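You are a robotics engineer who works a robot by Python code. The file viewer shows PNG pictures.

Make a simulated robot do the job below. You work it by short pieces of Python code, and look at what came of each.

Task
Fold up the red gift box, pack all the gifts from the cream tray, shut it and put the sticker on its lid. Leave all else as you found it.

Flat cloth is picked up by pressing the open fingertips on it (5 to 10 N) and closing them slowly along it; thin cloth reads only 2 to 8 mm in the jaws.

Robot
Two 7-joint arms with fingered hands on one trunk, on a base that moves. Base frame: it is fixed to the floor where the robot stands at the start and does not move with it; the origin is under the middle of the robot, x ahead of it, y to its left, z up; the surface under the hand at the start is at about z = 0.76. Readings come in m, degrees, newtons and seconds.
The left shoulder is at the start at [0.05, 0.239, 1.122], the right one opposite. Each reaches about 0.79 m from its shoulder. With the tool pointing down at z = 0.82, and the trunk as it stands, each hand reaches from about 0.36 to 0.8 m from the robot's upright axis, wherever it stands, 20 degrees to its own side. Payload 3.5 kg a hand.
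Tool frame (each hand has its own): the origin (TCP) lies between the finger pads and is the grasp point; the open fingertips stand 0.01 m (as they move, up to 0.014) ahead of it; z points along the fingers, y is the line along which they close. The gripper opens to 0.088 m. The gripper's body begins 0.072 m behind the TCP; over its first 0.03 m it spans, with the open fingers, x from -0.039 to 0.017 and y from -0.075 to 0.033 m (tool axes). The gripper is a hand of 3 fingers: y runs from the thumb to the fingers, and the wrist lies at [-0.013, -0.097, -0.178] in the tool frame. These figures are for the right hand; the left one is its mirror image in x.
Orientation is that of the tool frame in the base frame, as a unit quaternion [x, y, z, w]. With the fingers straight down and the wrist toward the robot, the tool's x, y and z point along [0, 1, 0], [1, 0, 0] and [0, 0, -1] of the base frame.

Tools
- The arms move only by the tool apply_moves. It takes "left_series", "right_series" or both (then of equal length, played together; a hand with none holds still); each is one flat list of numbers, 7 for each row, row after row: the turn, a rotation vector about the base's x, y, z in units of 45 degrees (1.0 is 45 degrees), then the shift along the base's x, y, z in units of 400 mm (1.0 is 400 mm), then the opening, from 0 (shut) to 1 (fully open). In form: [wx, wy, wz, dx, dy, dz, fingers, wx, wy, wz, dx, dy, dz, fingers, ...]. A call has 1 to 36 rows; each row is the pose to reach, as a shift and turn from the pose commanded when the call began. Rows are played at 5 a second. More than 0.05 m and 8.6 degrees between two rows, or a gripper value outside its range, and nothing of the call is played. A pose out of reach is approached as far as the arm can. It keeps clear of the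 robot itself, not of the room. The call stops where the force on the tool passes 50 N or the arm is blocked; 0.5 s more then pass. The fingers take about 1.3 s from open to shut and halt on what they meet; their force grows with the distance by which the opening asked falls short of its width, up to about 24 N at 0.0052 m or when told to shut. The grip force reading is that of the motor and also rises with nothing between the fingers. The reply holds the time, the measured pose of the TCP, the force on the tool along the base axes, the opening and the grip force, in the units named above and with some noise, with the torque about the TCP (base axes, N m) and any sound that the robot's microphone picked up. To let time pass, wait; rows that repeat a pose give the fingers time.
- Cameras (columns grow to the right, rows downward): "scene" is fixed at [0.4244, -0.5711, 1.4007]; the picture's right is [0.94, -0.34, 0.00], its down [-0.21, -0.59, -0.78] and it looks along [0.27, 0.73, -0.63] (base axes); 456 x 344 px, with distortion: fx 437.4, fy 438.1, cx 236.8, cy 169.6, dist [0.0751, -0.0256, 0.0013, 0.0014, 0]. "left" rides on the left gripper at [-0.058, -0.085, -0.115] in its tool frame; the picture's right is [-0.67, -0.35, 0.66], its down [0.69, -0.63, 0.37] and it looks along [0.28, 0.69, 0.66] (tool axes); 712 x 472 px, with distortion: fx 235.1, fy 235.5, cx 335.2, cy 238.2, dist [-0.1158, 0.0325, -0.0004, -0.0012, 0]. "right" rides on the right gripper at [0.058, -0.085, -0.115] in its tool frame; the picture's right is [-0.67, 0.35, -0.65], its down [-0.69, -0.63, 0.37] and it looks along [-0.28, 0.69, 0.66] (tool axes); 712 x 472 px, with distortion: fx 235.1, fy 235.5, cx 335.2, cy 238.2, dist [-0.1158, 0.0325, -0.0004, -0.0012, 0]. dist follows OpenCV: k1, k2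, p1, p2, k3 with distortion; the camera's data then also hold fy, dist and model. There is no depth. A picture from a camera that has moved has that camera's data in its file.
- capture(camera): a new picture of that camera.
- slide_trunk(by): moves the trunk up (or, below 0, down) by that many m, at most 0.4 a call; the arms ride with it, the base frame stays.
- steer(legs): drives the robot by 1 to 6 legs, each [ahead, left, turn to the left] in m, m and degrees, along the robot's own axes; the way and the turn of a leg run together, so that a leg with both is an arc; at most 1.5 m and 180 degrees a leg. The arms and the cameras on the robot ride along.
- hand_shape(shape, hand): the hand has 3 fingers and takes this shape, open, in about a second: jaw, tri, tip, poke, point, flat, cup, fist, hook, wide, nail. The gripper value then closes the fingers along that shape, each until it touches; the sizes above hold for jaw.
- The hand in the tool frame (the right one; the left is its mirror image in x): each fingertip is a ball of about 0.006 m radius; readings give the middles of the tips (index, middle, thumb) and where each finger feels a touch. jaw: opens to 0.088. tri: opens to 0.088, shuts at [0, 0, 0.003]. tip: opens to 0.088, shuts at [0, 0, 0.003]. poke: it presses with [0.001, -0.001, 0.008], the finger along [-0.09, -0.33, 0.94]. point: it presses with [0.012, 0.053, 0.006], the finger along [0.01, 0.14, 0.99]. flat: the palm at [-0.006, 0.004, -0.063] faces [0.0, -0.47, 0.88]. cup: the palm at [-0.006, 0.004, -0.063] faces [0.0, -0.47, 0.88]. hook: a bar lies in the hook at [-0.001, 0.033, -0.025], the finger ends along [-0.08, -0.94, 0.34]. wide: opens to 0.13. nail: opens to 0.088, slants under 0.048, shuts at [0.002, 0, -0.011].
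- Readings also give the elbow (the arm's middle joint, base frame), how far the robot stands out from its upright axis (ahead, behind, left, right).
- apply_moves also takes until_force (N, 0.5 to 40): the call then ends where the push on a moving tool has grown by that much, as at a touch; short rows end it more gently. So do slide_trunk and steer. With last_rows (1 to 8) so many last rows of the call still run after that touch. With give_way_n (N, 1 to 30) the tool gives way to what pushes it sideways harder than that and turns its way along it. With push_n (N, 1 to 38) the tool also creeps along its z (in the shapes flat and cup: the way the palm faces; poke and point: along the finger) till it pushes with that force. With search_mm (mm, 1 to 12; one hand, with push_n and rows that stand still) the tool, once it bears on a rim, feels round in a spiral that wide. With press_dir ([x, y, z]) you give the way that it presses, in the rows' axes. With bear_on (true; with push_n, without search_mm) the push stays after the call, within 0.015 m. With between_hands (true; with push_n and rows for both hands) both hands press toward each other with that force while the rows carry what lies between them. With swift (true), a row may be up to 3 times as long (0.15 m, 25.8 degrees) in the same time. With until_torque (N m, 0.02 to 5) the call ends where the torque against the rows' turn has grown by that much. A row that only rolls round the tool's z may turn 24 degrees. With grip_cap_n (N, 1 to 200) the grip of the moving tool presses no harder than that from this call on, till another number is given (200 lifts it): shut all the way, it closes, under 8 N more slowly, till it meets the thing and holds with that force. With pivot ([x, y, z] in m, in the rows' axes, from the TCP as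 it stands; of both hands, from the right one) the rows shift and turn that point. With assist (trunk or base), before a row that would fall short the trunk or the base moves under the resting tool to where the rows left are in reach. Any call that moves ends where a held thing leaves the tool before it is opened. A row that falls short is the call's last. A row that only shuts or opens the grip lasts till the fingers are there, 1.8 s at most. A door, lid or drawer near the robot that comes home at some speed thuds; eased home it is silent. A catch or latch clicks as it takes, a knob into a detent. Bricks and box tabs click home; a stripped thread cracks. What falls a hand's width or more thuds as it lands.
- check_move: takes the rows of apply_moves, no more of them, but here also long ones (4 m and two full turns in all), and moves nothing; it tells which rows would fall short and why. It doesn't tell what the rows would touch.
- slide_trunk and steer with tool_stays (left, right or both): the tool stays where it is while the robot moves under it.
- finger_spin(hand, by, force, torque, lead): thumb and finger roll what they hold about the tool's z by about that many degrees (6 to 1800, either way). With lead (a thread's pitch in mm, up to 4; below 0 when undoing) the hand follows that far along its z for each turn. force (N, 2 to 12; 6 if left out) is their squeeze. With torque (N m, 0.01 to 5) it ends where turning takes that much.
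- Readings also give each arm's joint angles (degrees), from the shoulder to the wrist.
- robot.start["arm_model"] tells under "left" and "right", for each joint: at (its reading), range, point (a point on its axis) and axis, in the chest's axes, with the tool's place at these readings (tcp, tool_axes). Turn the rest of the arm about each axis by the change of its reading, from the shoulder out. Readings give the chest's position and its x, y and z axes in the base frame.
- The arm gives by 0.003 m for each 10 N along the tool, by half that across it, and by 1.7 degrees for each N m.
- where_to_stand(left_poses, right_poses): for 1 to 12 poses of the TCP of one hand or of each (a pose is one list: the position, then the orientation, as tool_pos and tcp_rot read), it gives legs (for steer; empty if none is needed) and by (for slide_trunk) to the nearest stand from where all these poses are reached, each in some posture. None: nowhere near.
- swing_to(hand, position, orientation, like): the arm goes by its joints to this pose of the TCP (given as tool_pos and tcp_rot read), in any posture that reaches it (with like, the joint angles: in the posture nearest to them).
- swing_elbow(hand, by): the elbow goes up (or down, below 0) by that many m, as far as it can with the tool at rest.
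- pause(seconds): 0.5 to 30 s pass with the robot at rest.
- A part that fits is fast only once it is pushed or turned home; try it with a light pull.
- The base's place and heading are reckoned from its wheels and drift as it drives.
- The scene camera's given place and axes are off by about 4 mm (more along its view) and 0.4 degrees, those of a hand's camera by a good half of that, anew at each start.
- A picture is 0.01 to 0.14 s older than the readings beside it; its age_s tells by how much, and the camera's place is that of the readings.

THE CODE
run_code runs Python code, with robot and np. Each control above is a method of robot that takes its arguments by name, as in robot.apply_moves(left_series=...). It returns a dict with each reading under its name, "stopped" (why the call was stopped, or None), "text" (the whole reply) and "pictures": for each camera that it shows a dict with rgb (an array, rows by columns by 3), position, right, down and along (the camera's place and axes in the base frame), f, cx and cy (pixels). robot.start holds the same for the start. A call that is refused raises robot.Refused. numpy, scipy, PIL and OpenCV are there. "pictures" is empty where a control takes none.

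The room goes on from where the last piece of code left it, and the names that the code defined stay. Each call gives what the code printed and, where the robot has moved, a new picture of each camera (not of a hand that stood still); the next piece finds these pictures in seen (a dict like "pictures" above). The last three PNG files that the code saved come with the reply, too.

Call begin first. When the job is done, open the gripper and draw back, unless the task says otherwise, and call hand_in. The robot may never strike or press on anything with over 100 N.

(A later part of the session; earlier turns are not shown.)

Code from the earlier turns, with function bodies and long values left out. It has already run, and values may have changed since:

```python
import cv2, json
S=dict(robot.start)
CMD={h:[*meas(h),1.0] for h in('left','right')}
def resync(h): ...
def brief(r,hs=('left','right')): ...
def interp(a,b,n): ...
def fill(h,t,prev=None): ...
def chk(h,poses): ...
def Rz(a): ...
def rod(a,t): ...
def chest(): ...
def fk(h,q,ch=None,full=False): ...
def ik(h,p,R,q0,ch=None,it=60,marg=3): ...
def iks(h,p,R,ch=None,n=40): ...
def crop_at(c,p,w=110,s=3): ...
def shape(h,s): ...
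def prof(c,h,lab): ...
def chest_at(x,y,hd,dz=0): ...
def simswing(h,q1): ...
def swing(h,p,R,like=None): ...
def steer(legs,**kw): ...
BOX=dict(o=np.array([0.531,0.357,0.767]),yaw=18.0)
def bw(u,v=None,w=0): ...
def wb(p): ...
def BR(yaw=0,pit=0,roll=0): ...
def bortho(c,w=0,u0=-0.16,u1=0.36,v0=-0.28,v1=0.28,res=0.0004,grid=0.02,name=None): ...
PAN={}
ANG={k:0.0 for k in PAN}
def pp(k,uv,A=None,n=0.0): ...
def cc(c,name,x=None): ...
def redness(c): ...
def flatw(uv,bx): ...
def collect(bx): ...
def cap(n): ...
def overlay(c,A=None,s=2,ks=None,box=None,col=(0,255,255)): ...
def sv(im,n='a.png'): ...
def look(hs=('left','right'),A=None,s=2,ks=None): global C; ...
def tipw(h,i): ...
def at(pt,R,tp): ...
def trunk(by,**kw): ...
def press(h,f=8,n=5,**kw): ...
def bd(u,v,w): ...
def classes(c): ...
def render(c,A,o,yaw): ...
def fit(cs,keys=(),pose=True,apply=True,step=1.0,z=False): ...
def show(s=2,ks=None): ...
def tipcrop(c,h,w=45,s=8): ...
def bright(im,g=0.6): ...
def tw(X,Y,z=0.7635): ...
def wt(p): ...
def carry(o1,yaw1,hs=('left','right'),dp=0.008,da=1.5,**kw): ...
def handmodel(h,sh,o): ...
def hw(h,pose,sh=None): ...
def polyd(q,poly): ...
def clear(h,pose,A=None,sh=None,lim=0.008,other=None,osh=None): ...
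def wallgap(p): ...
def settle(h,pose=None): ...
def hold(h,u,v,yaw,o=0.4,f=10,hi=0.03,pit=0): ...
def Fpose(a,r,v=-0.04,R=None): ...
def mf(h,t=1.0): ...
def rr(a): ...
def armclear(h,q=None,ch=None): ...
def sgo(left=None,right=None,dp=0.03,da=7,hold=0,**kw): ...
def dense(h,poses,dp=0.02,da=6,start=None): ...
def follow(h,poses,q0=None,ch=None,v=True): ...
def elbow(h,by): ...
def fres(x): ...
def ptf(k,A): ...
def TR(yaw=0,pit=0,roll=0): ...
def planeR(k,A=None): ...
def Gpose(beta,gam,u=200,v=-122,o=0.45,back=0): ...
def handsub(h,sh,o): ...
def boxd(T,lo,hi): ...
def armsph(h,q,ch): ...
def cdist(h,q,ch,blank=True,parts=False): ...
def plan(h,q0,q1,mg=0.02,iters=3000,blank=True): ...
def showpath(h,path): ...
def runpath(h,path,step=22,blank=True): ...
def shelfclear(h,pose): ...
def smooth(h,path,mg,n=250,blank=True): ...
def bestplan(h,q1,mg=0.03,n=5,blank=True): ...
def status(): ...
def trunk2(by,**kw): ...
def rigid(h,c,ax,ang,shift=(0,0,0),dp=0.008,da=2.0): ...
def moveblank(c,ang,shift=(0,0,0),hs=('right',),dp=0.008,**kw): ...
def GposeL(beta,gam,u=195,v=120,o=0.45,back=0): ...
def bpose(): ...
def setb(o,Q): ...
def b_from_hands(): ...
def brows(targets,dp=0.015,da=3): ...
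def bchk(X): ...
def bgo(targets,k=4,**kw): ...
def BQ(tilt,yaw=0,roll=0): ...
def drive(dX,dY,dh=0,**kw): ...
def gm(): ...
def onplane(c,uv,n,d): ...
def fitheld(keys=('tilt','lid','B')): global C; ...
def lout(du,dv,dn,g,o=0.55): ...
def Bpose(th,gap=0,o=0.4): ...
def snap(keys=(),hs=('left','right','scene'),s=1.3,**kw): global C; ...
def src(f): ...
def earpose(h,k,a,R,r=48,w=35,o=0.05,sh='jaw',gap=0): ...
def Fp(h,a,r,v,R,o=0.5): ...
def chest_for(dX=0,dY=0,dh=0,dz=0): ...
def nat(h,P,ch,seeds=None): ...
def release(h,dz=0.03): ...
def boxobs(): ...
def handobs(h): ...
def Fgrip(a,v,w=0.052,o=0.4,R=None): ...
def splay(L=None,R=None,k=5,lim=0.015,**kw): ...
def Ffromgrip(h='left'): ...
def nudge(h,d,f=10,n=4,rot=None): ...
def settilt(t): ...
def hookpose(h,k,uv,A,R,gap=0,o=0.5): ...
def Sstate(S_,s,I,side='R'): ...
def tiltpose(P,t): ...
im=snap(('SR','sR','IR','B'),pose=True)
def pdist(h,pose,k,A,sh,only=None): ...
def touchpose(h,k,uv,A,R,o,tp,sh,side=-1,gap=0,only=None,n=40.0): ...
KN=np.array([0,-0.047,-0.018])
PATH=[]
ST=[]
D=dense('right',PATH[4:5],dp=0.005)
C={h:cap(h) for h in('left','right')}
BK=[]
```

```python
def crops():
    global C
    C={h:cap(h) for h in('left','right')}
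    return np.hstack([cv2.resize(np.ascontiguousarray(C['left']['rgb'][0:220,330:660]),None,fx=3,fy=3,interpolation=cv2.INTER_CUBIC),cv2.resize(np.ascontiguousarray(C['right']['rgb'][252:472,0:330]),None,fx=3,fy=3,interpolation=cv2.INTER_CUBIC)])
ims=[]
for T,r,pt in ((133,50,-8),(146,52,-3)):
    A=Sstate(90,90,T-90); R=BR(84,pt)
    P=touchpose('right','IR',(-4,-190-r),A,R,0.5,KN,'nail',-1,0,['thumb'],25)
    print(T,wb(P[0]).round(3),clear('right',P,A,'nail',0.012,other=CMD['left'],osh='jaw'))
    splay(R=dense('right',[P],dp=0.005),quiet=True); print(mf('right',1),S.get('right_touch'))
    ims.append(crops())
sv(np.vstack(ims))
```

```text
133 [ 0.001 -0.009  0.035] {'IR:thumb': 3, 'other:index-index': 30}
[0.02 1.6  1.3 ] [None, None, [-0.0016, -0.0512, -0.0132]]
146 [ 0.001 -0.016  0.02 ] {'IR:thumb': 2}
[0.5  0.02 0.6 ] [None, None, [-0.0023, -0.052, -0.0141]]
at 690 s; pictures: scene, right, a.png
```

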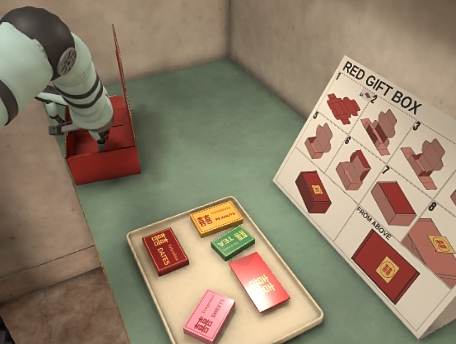

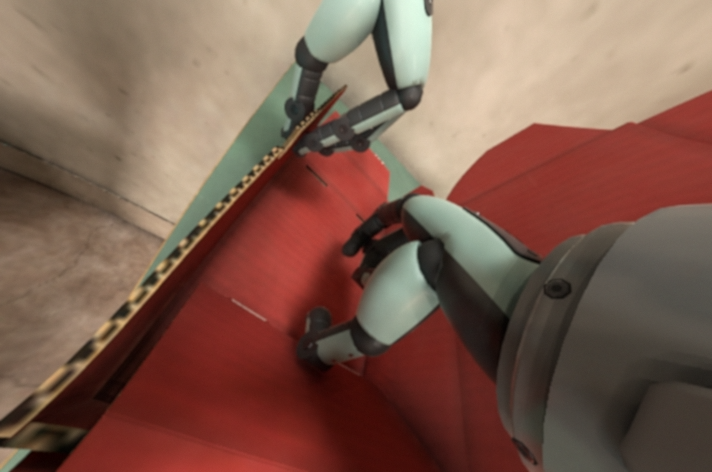

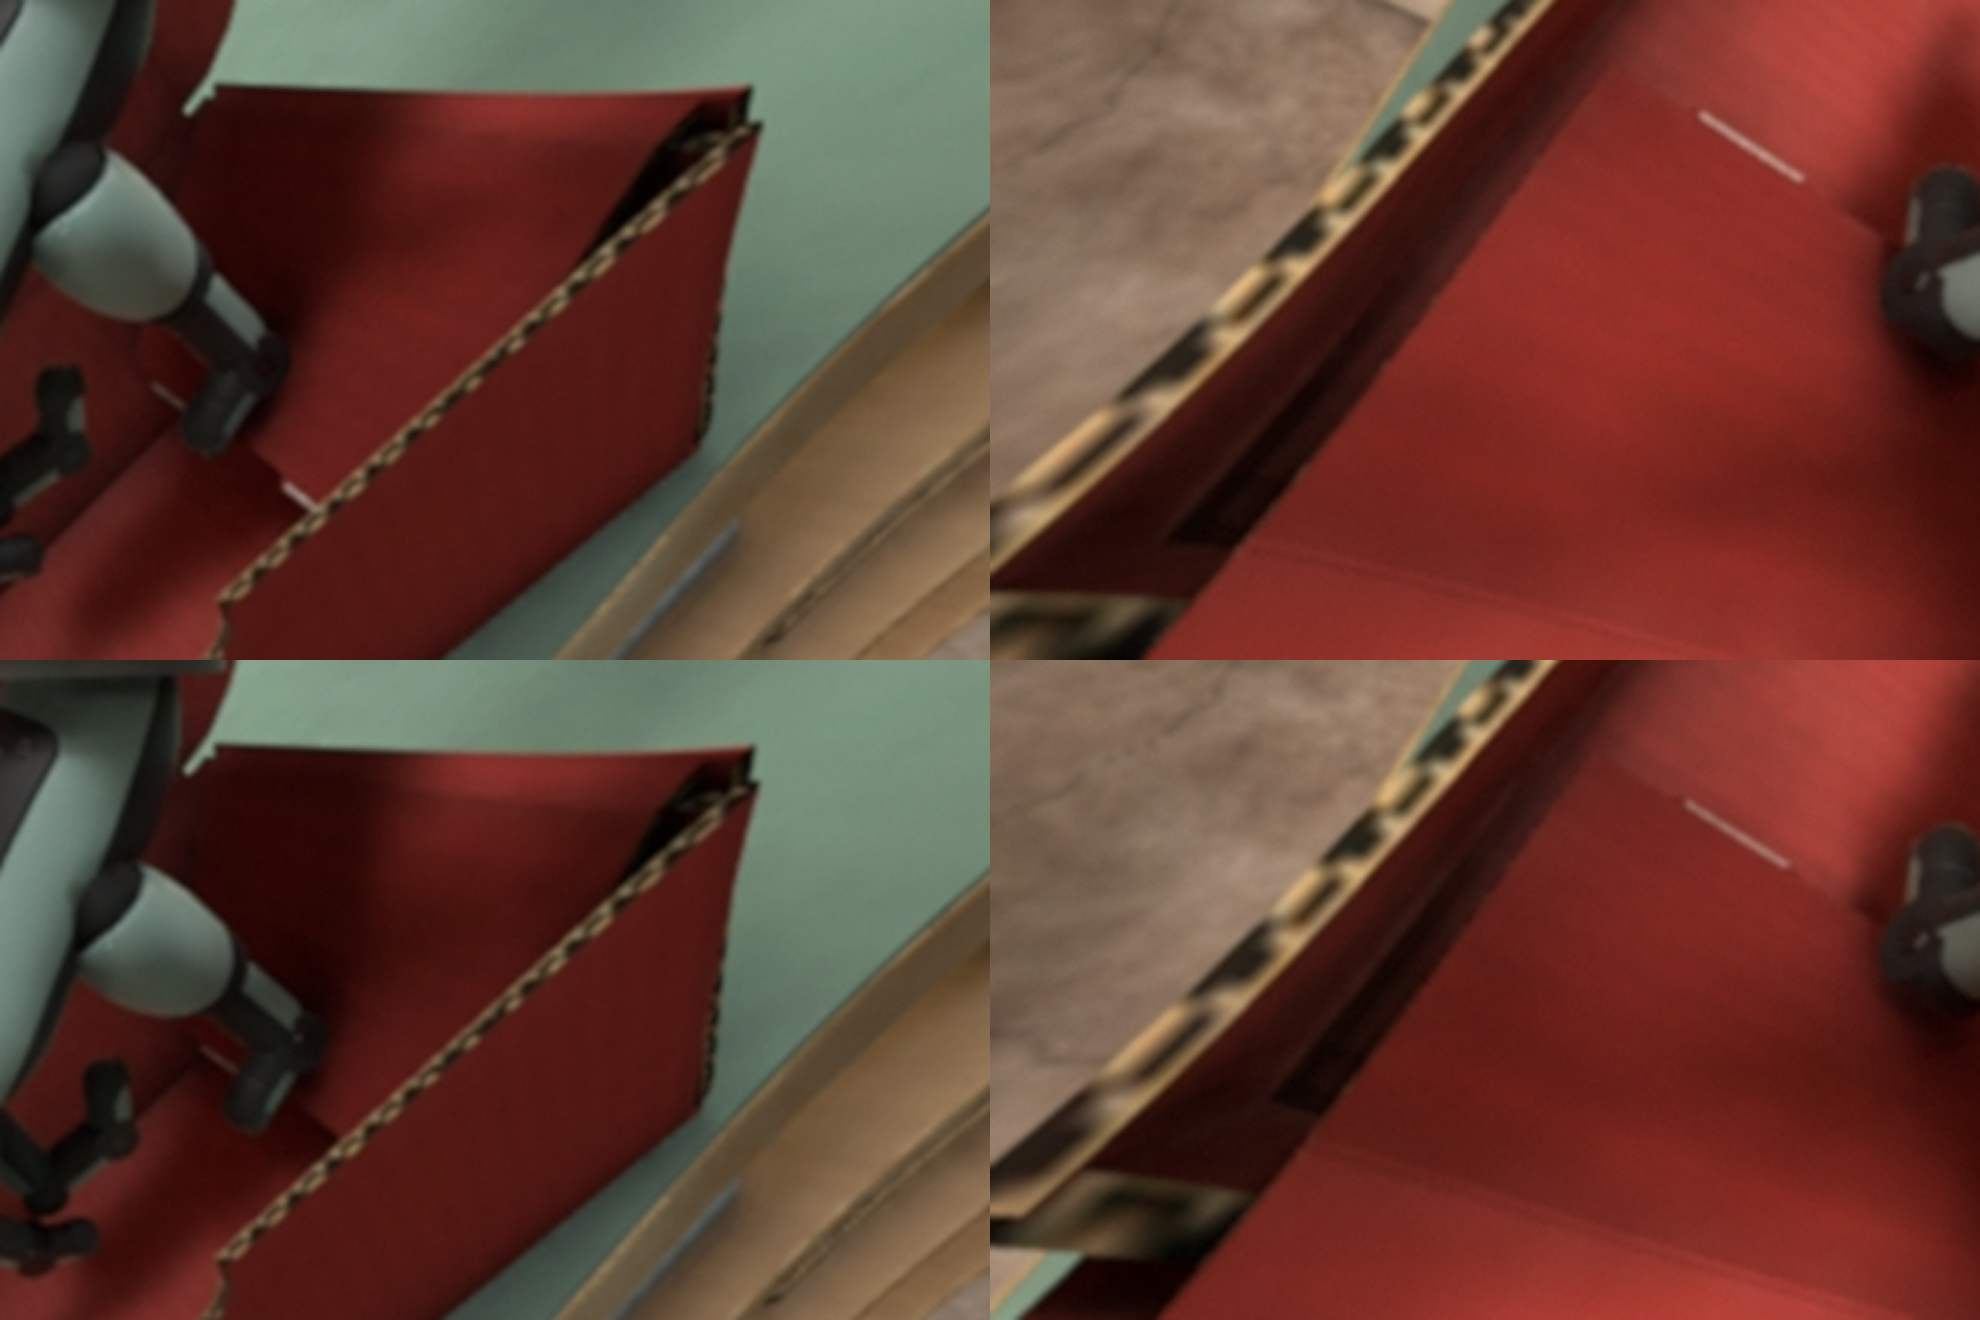

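```python
for T,r,pt,u in ((155,51,-1,-8),(163,50,1,-12),(170,49,2,-14),(175,49,3,-15),(180,49,3,-15)):
    A=Sstate(89,90,T-90); R=BR(86,pt)
    P=touchpose('right','IR',(u,-190-r),A,R,0.5,KN,'nail',-1,0,['thumb'],25)
    print(T,wb(P[0]).round(3),clear('right',P,A,'nail',0.006,other=CMD['left'],osh='jaw'))
    r_=splay(R=dense('right',[P],dp=0.003)+[P]*2,quiet=True,k=12); brief(r_,['right']); print(S['right_mean force'])
    if np.linalg.norm(S['right_wrist_force'])>9: break
sv(crops())
```

```text
155 [-0.005 -0.024  0.015] {'IR:thumb': 2}
t=691.1 stop=None
 r p=[0.4115, 0.3251, 0.7795] F=[0.4, 1.2, -0.1] M=[-0.08, 0.02, 0.04] op=0.0434 gf=0.1 elb=[0.3664, 0.0341, 1.1666]
  left_touch: [[-0.0048, 0.0002, 0.0037], [0.0081, 0.0006, 0.0031], [0.0003, -0.0027, 0.0019]] | right_touch: [-, -, [-0.0026, -0.0508, -0.014]] | right joints allow a turn about the tool's z of: [0.0, -60.0]
[1.03, 1.68, 0.56]
163 [-0.009 -0.031  0.01 ] {'IR:thumb': 2}
t=693.5 stop=None
 r p=[0.4089, 0.3214, 0.7762] F=[0.2, 0.3, 1.2] M=[-0.09, 0.03, 0.09] op=0.0435 gf=0.0 elb=[0.3649, 0.0301, 1.1692]
  left_touch: [[-0.0047, -0.0005, 0.0045], [0.0059, 0.0015, 0.003], [-0.0007, -0.0034, 0.0024]] | right_touch: [-, -, [-0.004, -0.0538, -0.0148]] | right joints allow a turn about the tool's z of: [0.0, -60.0]
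[0.37, 1.9, 0.76]
170 [-0.011 -0.037  0.007] {'IR:thumb': 2}
t=694.5 stop=None
 r p=[0.4065, 0.3157, 0.7732] F=[0.8, 2.7, 0.5] M=[-0.08, 0.03, 0.03] op=0.0442 gf=0.0 elb=[0.3652, 0.0291, 1.1673]
  left_touch: [[-0.0049, -0.0002, 0.005], [0.0058, 0.0011, 0.0024], [-0.0006, -0.0021, 0.0019]] | right_touch: [-, -, [-0.002, -0.0536, -0.016]] | right joints allow a turn about the tool's z of: [0.0, -60.0]
[0.94, 2.32, 0.1]
175 [-0.012 -0.042  0.005] {'IR:thumb': 2}
t=696.1 stop=None
 r p=[0.4049, 0.3109, 0.7729] F=[-1.6, 5.5, 0.1] M=[-0.19, 0.01, -0.04] op=0.0438 gf=0.1 elb=[0.3625, 0.0323, 1.1708]
  left_touch: [[-0.0049, 0.0006, 0.0038], [0.0061, 0.0011, 0.0033], [-0.0016, -0.0037, 0.0024]] | right_touch: [-, -, [-0.0024, -0.052, -0.0144]] | right joints allow a turn about the tool's z of: [0.0, -60.0]
[0.33, 5.01, 2.44]
180 [-0.012 -0.046  0.004] {'eFR:thumb': 4, 'IR:thumb': 2}
t=697.2 stop=None
 r p=[0.4042, 0.3077, 0.7709] F=[-0.8, 11.7, 2.9] M=[-0.35, -0.02, -0.13] op=0.0453 gf=0.0 elb=[0.358, 0.0346, 1.1727]
  left_touch: [[-0.0057, 0.0003, 0.0045], [0.0057, 0.0011, 0.0023], [-0.0009, -0.0027, 0.0022]] | right_touch: [-, -, [-0.0022, -0.0508, -0.0154]] | right joints allow a turn about the tool's z of: [0.0, -70.0]
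[-1.92, 10.88, 3.95]
at 697 s; pictures: scene, right, a.png
```

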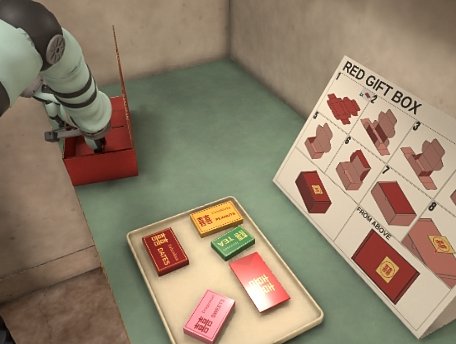

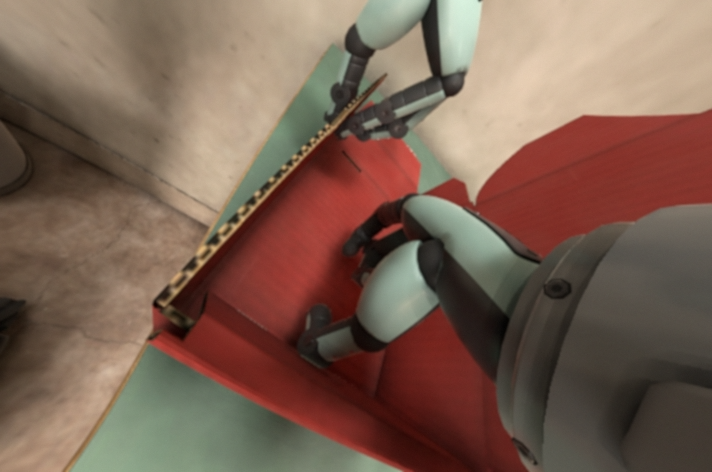

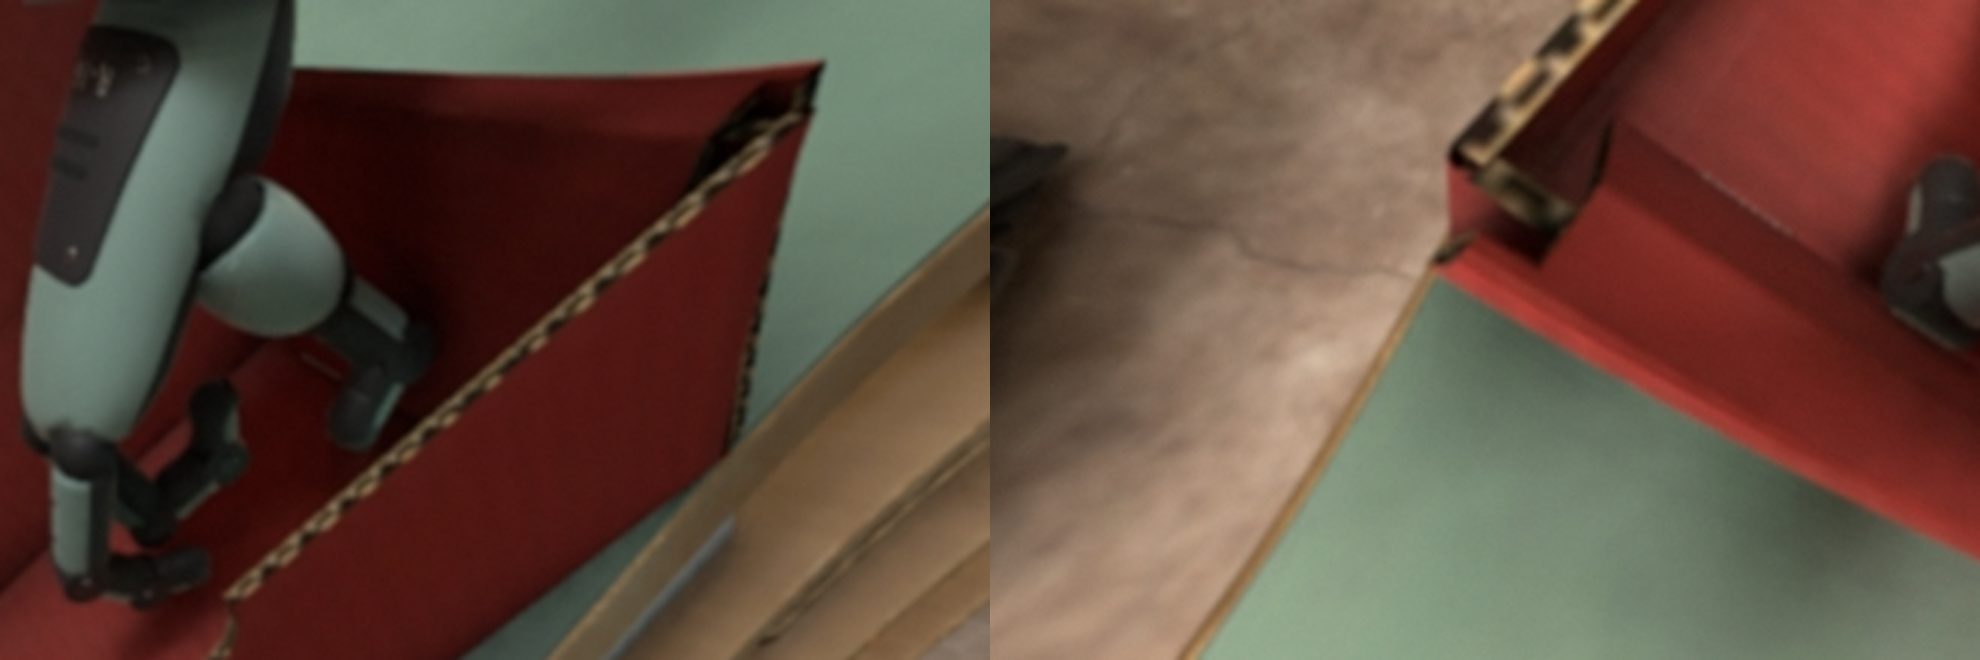

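```python
p,R,o=CMD['right']
for d in (0.004,0.008,0.016):
    P=(p+bd(0,d,d*0.3),R,0.5); r_=splay(R=dense('right',[P],dp=0.003)+[P]*2,quiet=True,k=12); print(S['right_mean force'],S.get('right_touch'))
sv(crops(),'b.png')
ANG.update(SR=89,sR=95,IR=68)
im=snap(('B',),pose=True); sv(im,'a.png')
```

```text
[-1.5, 7.35, 0.21] [None, None, [-0.003, -0.0534, -0.0164]]
t=700.0 stop=stopped in row 3 (right hand): the arm was blocked (arm near the robot's body); the commanded pose is now the measured one
 r p=[0.4046, 0.3124, 0.7713] F=[0.9, 2.9, 0.5] M=[-0.02, 0.04, 0.03] op=0.0454 gf=0.0 elb=[0.3593, 0.0347, 1.1702]
  left_touch: [[-0.0046, 0.0009, 0.0042], [0.0111, 0.0007, 0.0026], [-0.0017, -0.0021, 0.0012]] | right_touch: [-, -, [-0.0031, -0.0549, -0.017]] | right joints allow a turn about the tool's z of: [0.0, -60.0] | stops so far: 1 | stopped in row 3 (right hand): the arm was blocked (arm near the robot's body); the commanded pose is now the measured one
HALT at row 12 {'right': (0.097, 0.394)}
t=700.0 stop=stopped in row 3 (right hand): the arm was blocked (arm near the robot's body); the commanded pose is now the measured one
 l p=[0.3502, 0.3995, 0.8096] F=[0.0, -5.4, 12.4] M=[-0.05, -0.02, -0.02] op=0.0 gf=24.3 elb=[-0.0215, 0.4988, 0.9551]
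 r p=[0.4046, 0.3124, 0.7713] F=[0.9, 2.9, 0.5] M=[-0.02, 0.04, 0.03] op=0.0454 gf=0.0 elb=[0.3593, 0.0347, 1.1702]
  left_touch: [[-0.0046, 0.0009, 0.0042], [0.0111, 0.0007, 0.0026], [-0.0017, -0.0021, 0.0012]] | right_touch: [-, -, [-0.0031, -0.0549, -0.017]] | right joints allow a turn about the tool's z of: [0.0, -60.0] | stops so far: 1 | stopped in row 3 (right hand): the arm was blocked (arm near the robot's body); the commanded pose is now the measured one
Traceback (most recent call last):
  File "code144", line 3, in <module>
    P=(p+bd(0,d,d*0.3),R,0.5); r_=splay(R=dense('right',[P],dp=0.003)+[P]*2,quiet=True,k=12); print(S['right_mean force'],S.get('right_touch'))
                                  ~~~~~^^^^^^^^^^^^^^^^^^^^^^^^^^^^^^^^^^^^^^^^^^^^^^^^^^^^^
  File "code124", line 13, in splay
    print('HALT at row',i+k,ac); brief(r); raise RuntimeError('halt')
                                           ^^^^^^^^^^^^^^^^^^^^^^^^^^
RuntimeError: halt
at 700 s; pictures: scene, right
```

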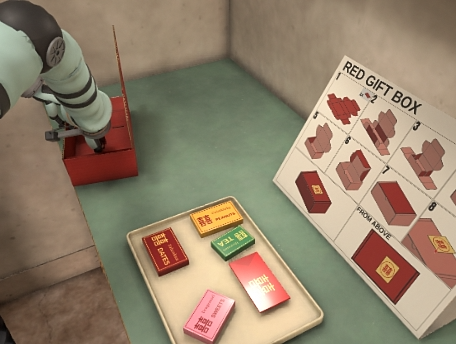

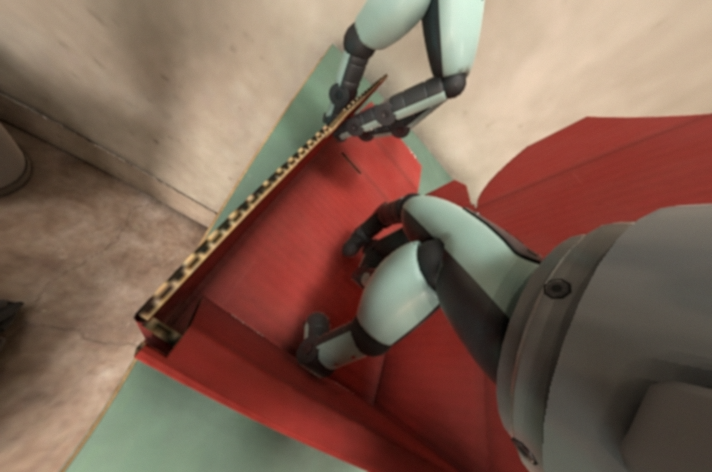

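```python
print(S['right_joint angles'])
elbow('right',-0.12); resync('right')
p,R,o=CMD['right']
for d in (0.005,0.012):
    P=(p+bd(0,d,d*0.4),R,0.5); r_=splay(R=dense('right',[P],dp=0.003)+[P]*2,quiet=True,k=12); print(S['right_mean force'],S.get('right_touch'))
sv(crops(),'b.png')
ANG.update(SR=89,sR=95,IR=68)
im=snap(('B',),pose=True); sv(im,'a.png')
```

```text
[127.7, 4.7, -139.0, 77.0, 2.0, 2.7, 144.9]
t=700.6 stop=None
 r p=[0.4045, 0.3125, 0.7713] F=[-0.4, 2.7, 0.2] M=[-0.06, 0.03, 0.0] op=0.0454 gf=0.0 elb=[0.36, 0.0373, 1.1668]
  left_touch: [[-0.0051, 0.0007, 0.0039], [0.0083, 0.0014, 0.0026], [-0.0012, -0.0032, 0.0017]] | right_touch: [-, -, [-0.0026, -0.0549, -0.0171]] | right hand out of reach, approached as far as the arm can: row 1 | stops so far: 1
[127.7, 4.8, -138.9, 77.0, 2.0, 2.7, 144.9] (0.097, 0.394)
t=701.6 stop=stopped in row 1 (right hand): the arm was blocked (arm near the robot's body); the commanded pose is now the measured one
 r p=[0.4042, 0.3128, 0.7712] F=[0.3, 4.2, 0.0] M=[-0.05, 0.04, 0.01] op=0.0459 gf=0.1 elb=[0.36, 0.0373, 1.1668]
  left_touch: [[-0.0038, -0.0007, 0.0034], [0.0105, 0.0014, 0.003], [-0.0001, -0.0028, 0.0019]] | right_touch: [-, -, [-0.0025, -0.0552, -0.0168]] | right joints allow a turn about the tool's z of: [0.0, -60.0] | stops so far: 2 | stopped in row 1 (right hand): the arm was blocked (arm near the robot's body); the commanded pose is now the measured one
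HALT at row 12 {'right': (0.097, 0.393)}
t=701.6 stop=stopped in row 1 (right hand): the arm was blocked (arm near the robot's body); the commanded pose is now the measured one
 l p=[0.3501, 0.3994, 0.8095] F=[0.0, -6.5, 12.5] M=[-0.03, 0.01, -0.03] op=0.0 gf=23.5 elb=[-0.0215, 0.4988, 0.9551]
 r p=[0.4042, 0.3128, 0.7712] F=[0.3, 4.2, 0.0] M=[-0.05, 0.04, 0.01] op=0.0459 gf=0.1 elb=[0.36, 0.0373, 1.1668]
  left_touch: [[-0.0038, -0.0007, 0.0034], [0.0105, 0.0014, 0.003], [-0.0001, -0.0028, 0.0019]] | right_touch: [-, -, [-0.0025, -0.0552, -0.0168]] | right joints allow a turn about the tool's z of: [0.0, -60.0] | stops so far: 2 | stopped in row 1 (right hand): the arm was blocked (arm near the robot's body); the commanded pose is now the measured one
Traceback (most recent call last):
  File "code145", line 5, in <module>
    P=(p+bd(0,d,d*0.4),R,0.5); r_=splay(R=dense('right',[P],dp=0.003)+[P]*2,quiet=True,k=12); print(S['right_mean force'],S.get('right_touch'))
                                  ~~~~~^^^^^^^^^^^^^^^^^^^^^^^^^^^^^^^^^^^^^^^^^^^^^^^^^^^^^
  File "code124", line 13, in splay
    print('HALT at row',i+k,ac); brief(r); raise RuntimeError('halt')
                                           ^^^^^^^^^^^^^^^^^^^^^^^^^^
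RuntimeError: halt
at 702 s; pictures: scene
```

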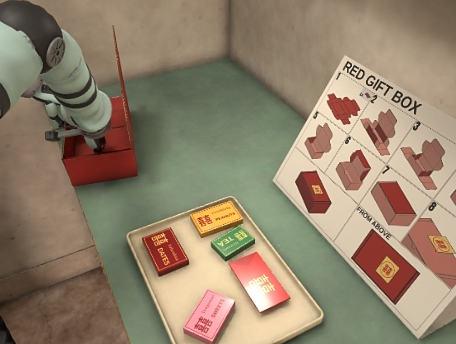

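```python
resync('right'); p,R,o=CMD['right']; kn=p+R.apply(KN); print(wb(kn))
def kp(d,pt,yaw=86): 
    R=BR(yaw,pt); return (at(kn+bd(*d),R,KN),R,0.5)
for nm,PP in (('up',[kp((0,0,0.01),3)]),('pitch',[kp((0,0.002,0.003),-2),kp((0,0.006,0.008),-8)]),('yaw',[kp((0,0.002,0.003),2,80),kp((0,0.006,0.008),0,74)]),('fwd',[kp((0.01,0.002,0.003),3,86)])):
    print(nm); chk('right',PP)
```

```text
[-0.01718335 -0.08259811  0.02767075]
up
every row is in reach
right fingertips at the last pose, as now bent (base frame): [[0.408, 0.34, 0.79], [0.411, 0.31, 0.82], [0.4, 0.279, 0.794]]
pitch
every row is in reach
right fingertips at the last pose, as now bent (base frame): [[0.408, 0.346, 0.802], [0.411, 0.311, 0.827], [0.4, 0.286, 0.795]]
yaw
right hand would fall short: row 1, 2 (row 1: the arm would meet the robot's body; short by 0.006 m and 6.0 degrees; another posture of the arm reaches the last pose; with assist the robot looks for a place from which the rows are in reach)
right fingertips at the last pose, as now bent (base frame): [[0.424, 0.343, 0.792], [0.42, 0.311, 0.821], [0.403, 0.285, 0.793]]
fwd
every row is in reach
right fingertips at the last pose, as now bent (base frame): [[0.418, 0.341, 0.783], [0.422, 0.311, 0.813], [0.41, 0.281, 0.787]]
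at 702 s; pictures: scene
```

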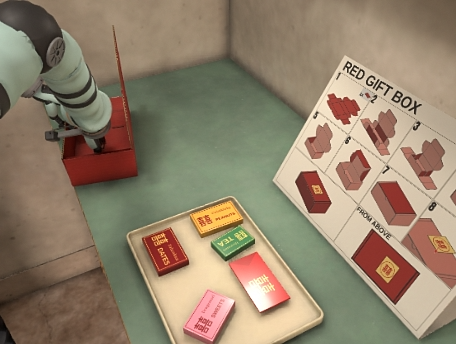

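```python
for P in (kp((0.002,0.003,0.003),-2,88),kp((0.004,0.009,0.008),-8,88),kp((0.006,0.02,0.016),-12,88)):
    r_=splay(R=dense('right',[P],dp=0.004)+[P]*2,quiet=True,k=12); print(S['right_mean force'],S.get('right_touch'),S['right_joint angles'])
sv(crops(),'b.png')
ANG.update(SR=89,sR=95,IR=60)
im=snap(('B',),pose=True); sv(im,'a.png')
```

```text
[-0.05, 1.05, 0.51] [None, None, [-0.0018, -0.0561, -0.0163]] [125.3, 8.8, -134.7, 79.2, -0.1, -2.1, 142.1]
[-0.1, 0.7, 0.77] [None, None, [-0.0018, -0.0561, -0.0165]] [122.8, 12.9, -130.3, 81.9, -1.2, -8.6, 140.9]
[0.09, -0.02, 0.39] [None, None, [-0.002, -0.0522, -0.0126]] [120.8, 15.1, -126.8, 82.0, -2.6, -11.4, 140.0]
fit [0.4175 0.3435 0.7635] -4.11 {'B': 89.6} gain 12765
at 706 s; pictures: scene, right, b.png, a.png
```

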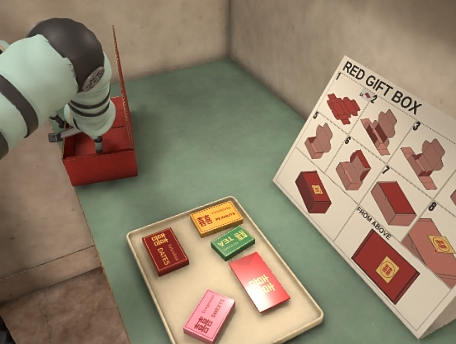

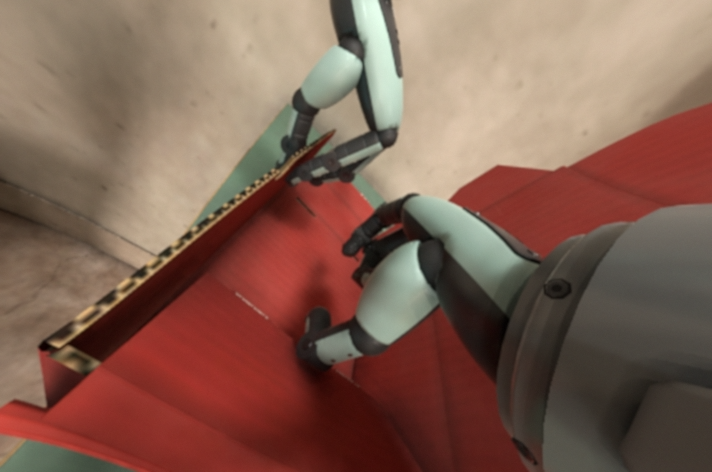

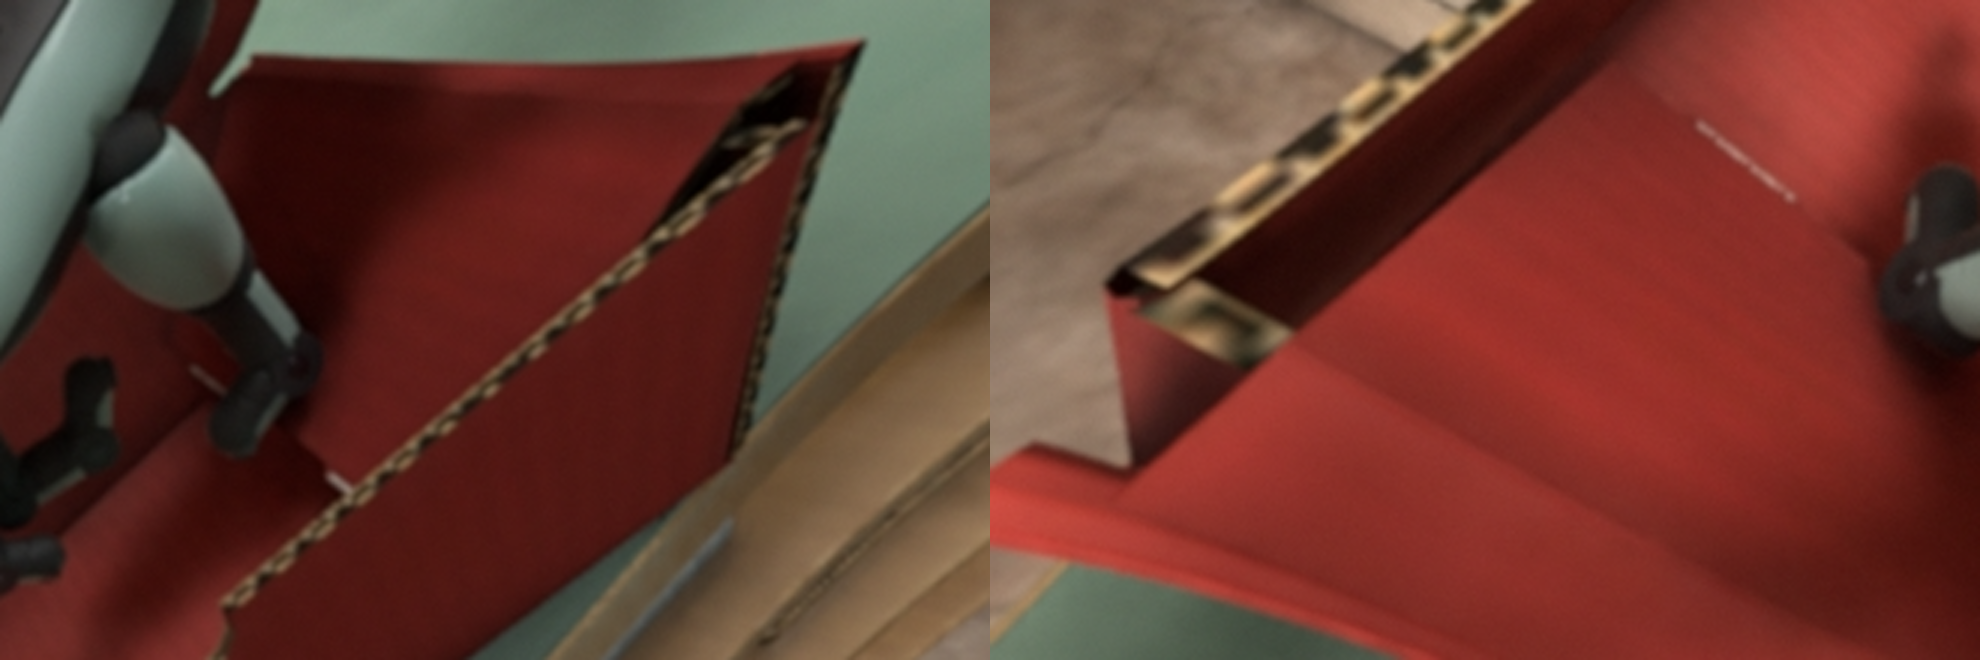

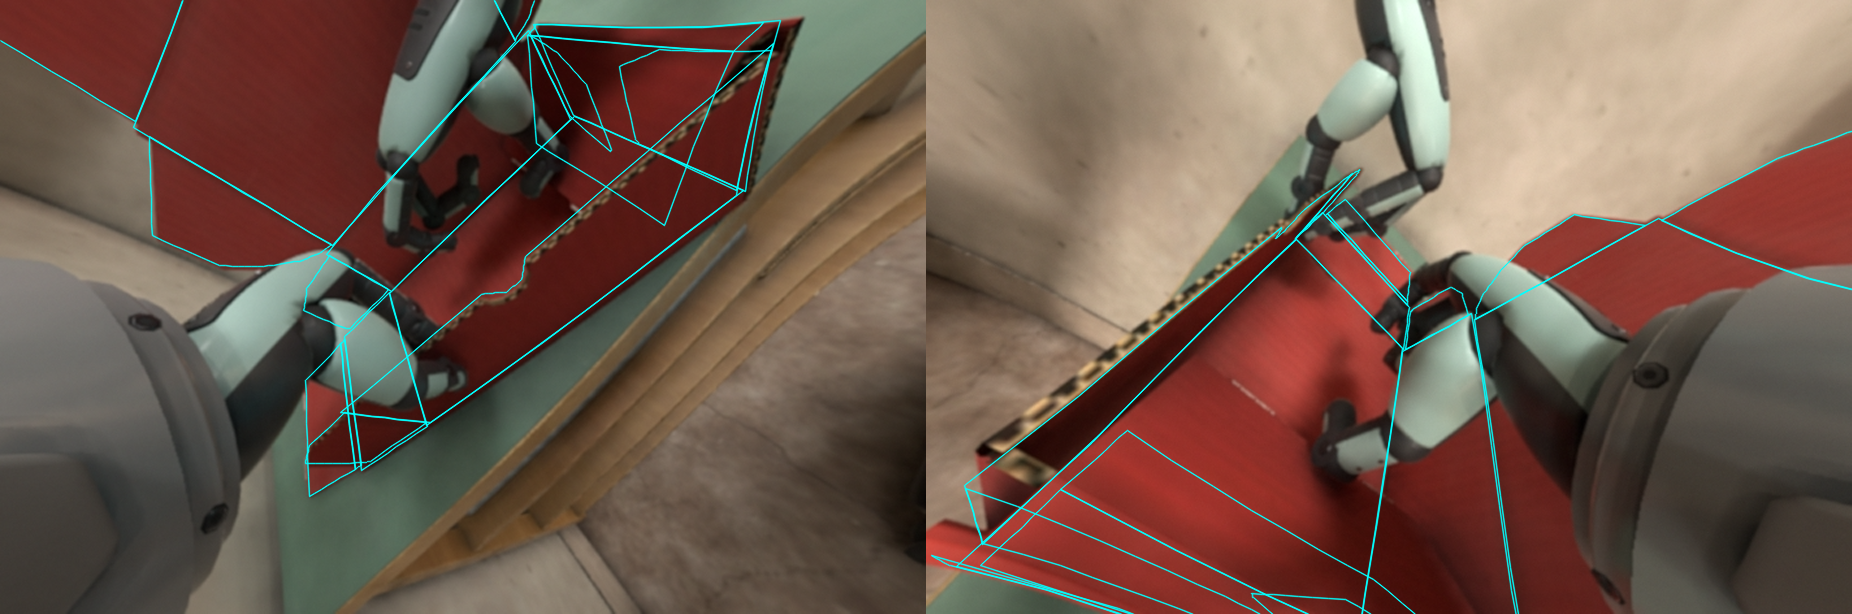

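```python
resync('right'); kn=CMD['right'][0]+CMD['right'][1].apply(KN)
splay(R=dense('right',[kp((0,0.008,0.015),-14,88),kp((0,0.008,0.05),-16,88),kp((0,-0.03,0.085),-16,88),kp((0,-0.075,0.09),-16,88)],dp=0.012))
elbow('right',-0.15)
shape('right','jaw')
im=snap(('B','SR'),pose=True); sv(im,'a.png'); sv(crops(),'b.png'); sv(overlay(cap('scene'),s=4,box=(40,80,200,200),ks=['SR','F','B']),'c.png')
```

```text
t=710.2 stop=None
 r p=[0.4055, 0.2598, 0.8945] F=[-0.5, 0.2, 0.6] M=[-0.01, 0.01, -0.03] op=0.043 gf=0.0 elb=[0.416, -0.0838, 1.2452]
  left_touch: [[-0.0037, -0.0011, 0.0041], [0.0107, 0.001, 0.0034], [0.0007, -0.0037, 0.0015]] | right joints allow a turn about the tool's z of: [60.0, -180.0] | stops so far: 2
{'right': (0.194, 0.485)}
t=711.8 stop=None
 r p=[0.4055, 0.26, 0.8943] F=[-0.2, 0.0, 0.8] M=[-0.04, 0.0, -0.03] op=0.043 gf=0.1 elb=[0.4817, -0.1523, 1.0987]
  left_touch: [[-0.0038, -0.0009, 0.0031], [0.0123, 0.0012, 0.0053], [0.0021, -0.0047, 0.0019]] | stops so far: 2
[97.5, 43.7, -83.4, 109.3, 59.7, -42.3, 62.2] (0.194, 0.484)
fit [0.4146 0.3469 0.7635] -5.64 {'B': 89.3, 'SR': 76.2} gain 6496
at 716 s; pictures: scene, right, a.png, b.png, c.png
```

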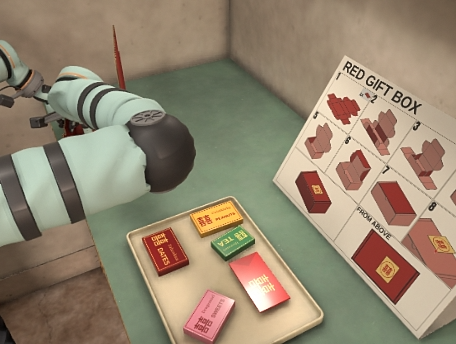

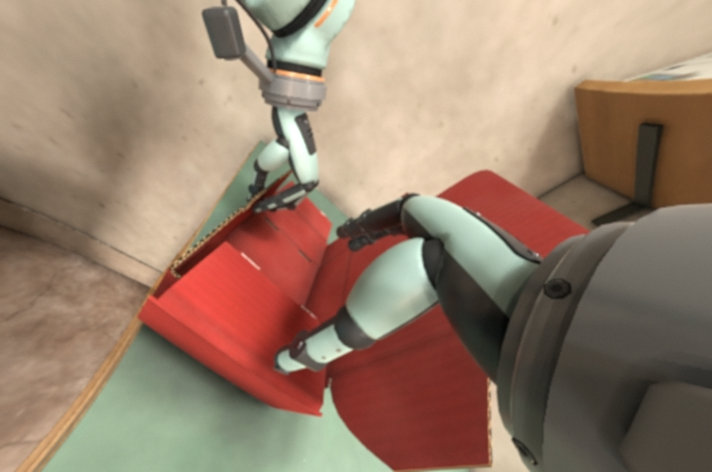

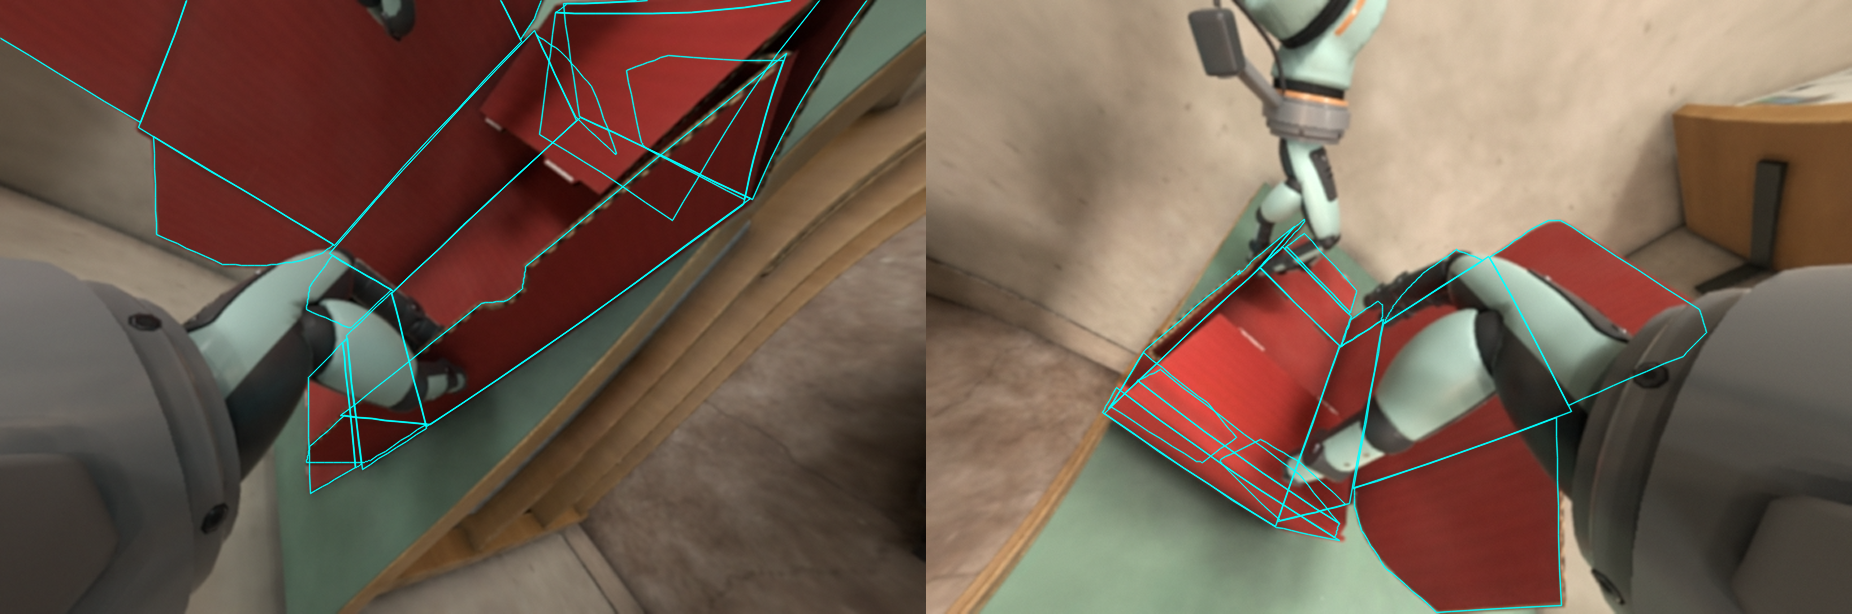

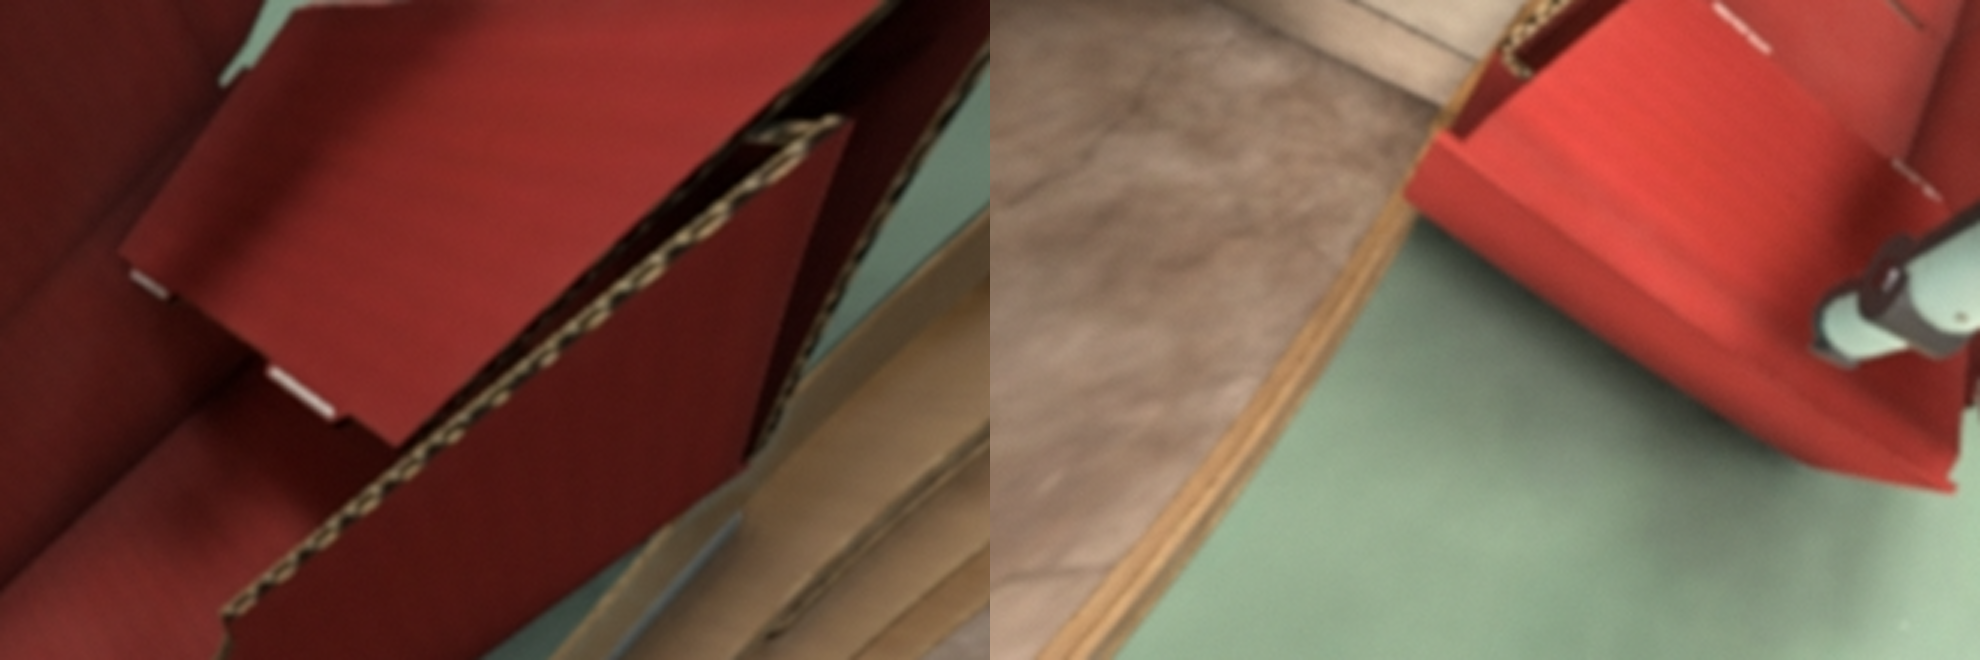

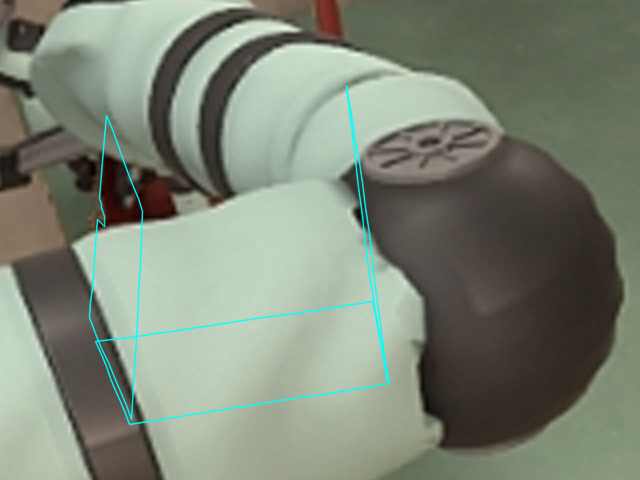

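```python
release('left',0.004)
im=snap(('B','SR'),pose=True)
def movebox(h,X,Y,yaw,lift=0.0,other=None,dp=0.012,da=3):
    "slide the pinched box so that its centre is at table X,Y with world yaw"
    resync(h); p,R,o=CMD[h]; Q=Rz(yaw-BOX['yaw']); On=tw(X,Y,BOX['o'][2])
    n=int(max(np.linalg.norm(On-BOX['o'])/dp,abs(yaw-BOX['yaw'])/da))+1; L=[]
    for t in np.linspace(0,1,n+1)[1:]:
        Qt=Rz((yaw-BOX['yaw'])*t); L.append((BOX['o']+(On-BOX['o'])*t+Qt.apply(p-BOX['o'])+[0,0,lift*min(1,3*t,3*(1-t))],Qt*R,o))
    L+=[L[-1]]
    q=follow(h,L,v=False); assert q is not None
    X2=None
    if other is not None:
        h2='left' if h=='right' else 'right'; X2=interp(tuple(CMD[h2]),fill(h2,other),len(L))
    splay(**({'L':L,'R':X2} if h=='left' else {'R':L,'L':X2}),k=8)
    BOX['o']=On; BOX['yaw']=yaw
resync('right'); p,R,o=CMD['right']
movebox('left',0.505,0.225,3,other=(p+tw(0.04,-0.08,0.01),Rz(5)*R,1.0))
ANG.update(SR=76,sR=85,IR=35)
im=snap(('B','SR'),pose=True); print(Ffromgrip()); sv(im,'a.png')
```

```text
fit [0.4149 0.3459 0.7635] -5.9 {'B': 89.2, 'SR': 76.8} gain 499
t=724.7 stop=None
 l p=[0.393, 0.3426, 0.8096] F=[-1.2, 0.2, 5.8] M=[0.03, -0.01, -0.07] op=0.0 gf=24.0 elb=[0.0458, 0.4754, 0.9285]
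 r p=[0.4592, 0.1883, 0.9028] F=[-0.2, 0.1, 0.3] M=[-0.03, -0.02, 0.04] op=0.0818 gf=0.1 elb=[0.4779, -0.2269, 1.132]
  left_touch: [[-0.0042, -0.0025, 0.003], [0.012, 0.0024, 0.0033], [0.0018, -0.0033, 0.0024]] | left joints allow a turn about the tool's z of: [220.0, -60.0] | right joints allow a turn about the tool's z of: [0.0, 0.0] | stops so far: 2
{'left': (0.131, 0.098), 'right': (0.17, 0.564)}
fit [0.4548 0.2899 0.7635] -3.91 {'B': 89.7, 'SR': 74.3} gain 27104
(np.float64(94.68241487128766), array([-0.06697423,  0.05023987,  0.04304658]))
at 725 s; pictures: scene, right, left, a.png
```

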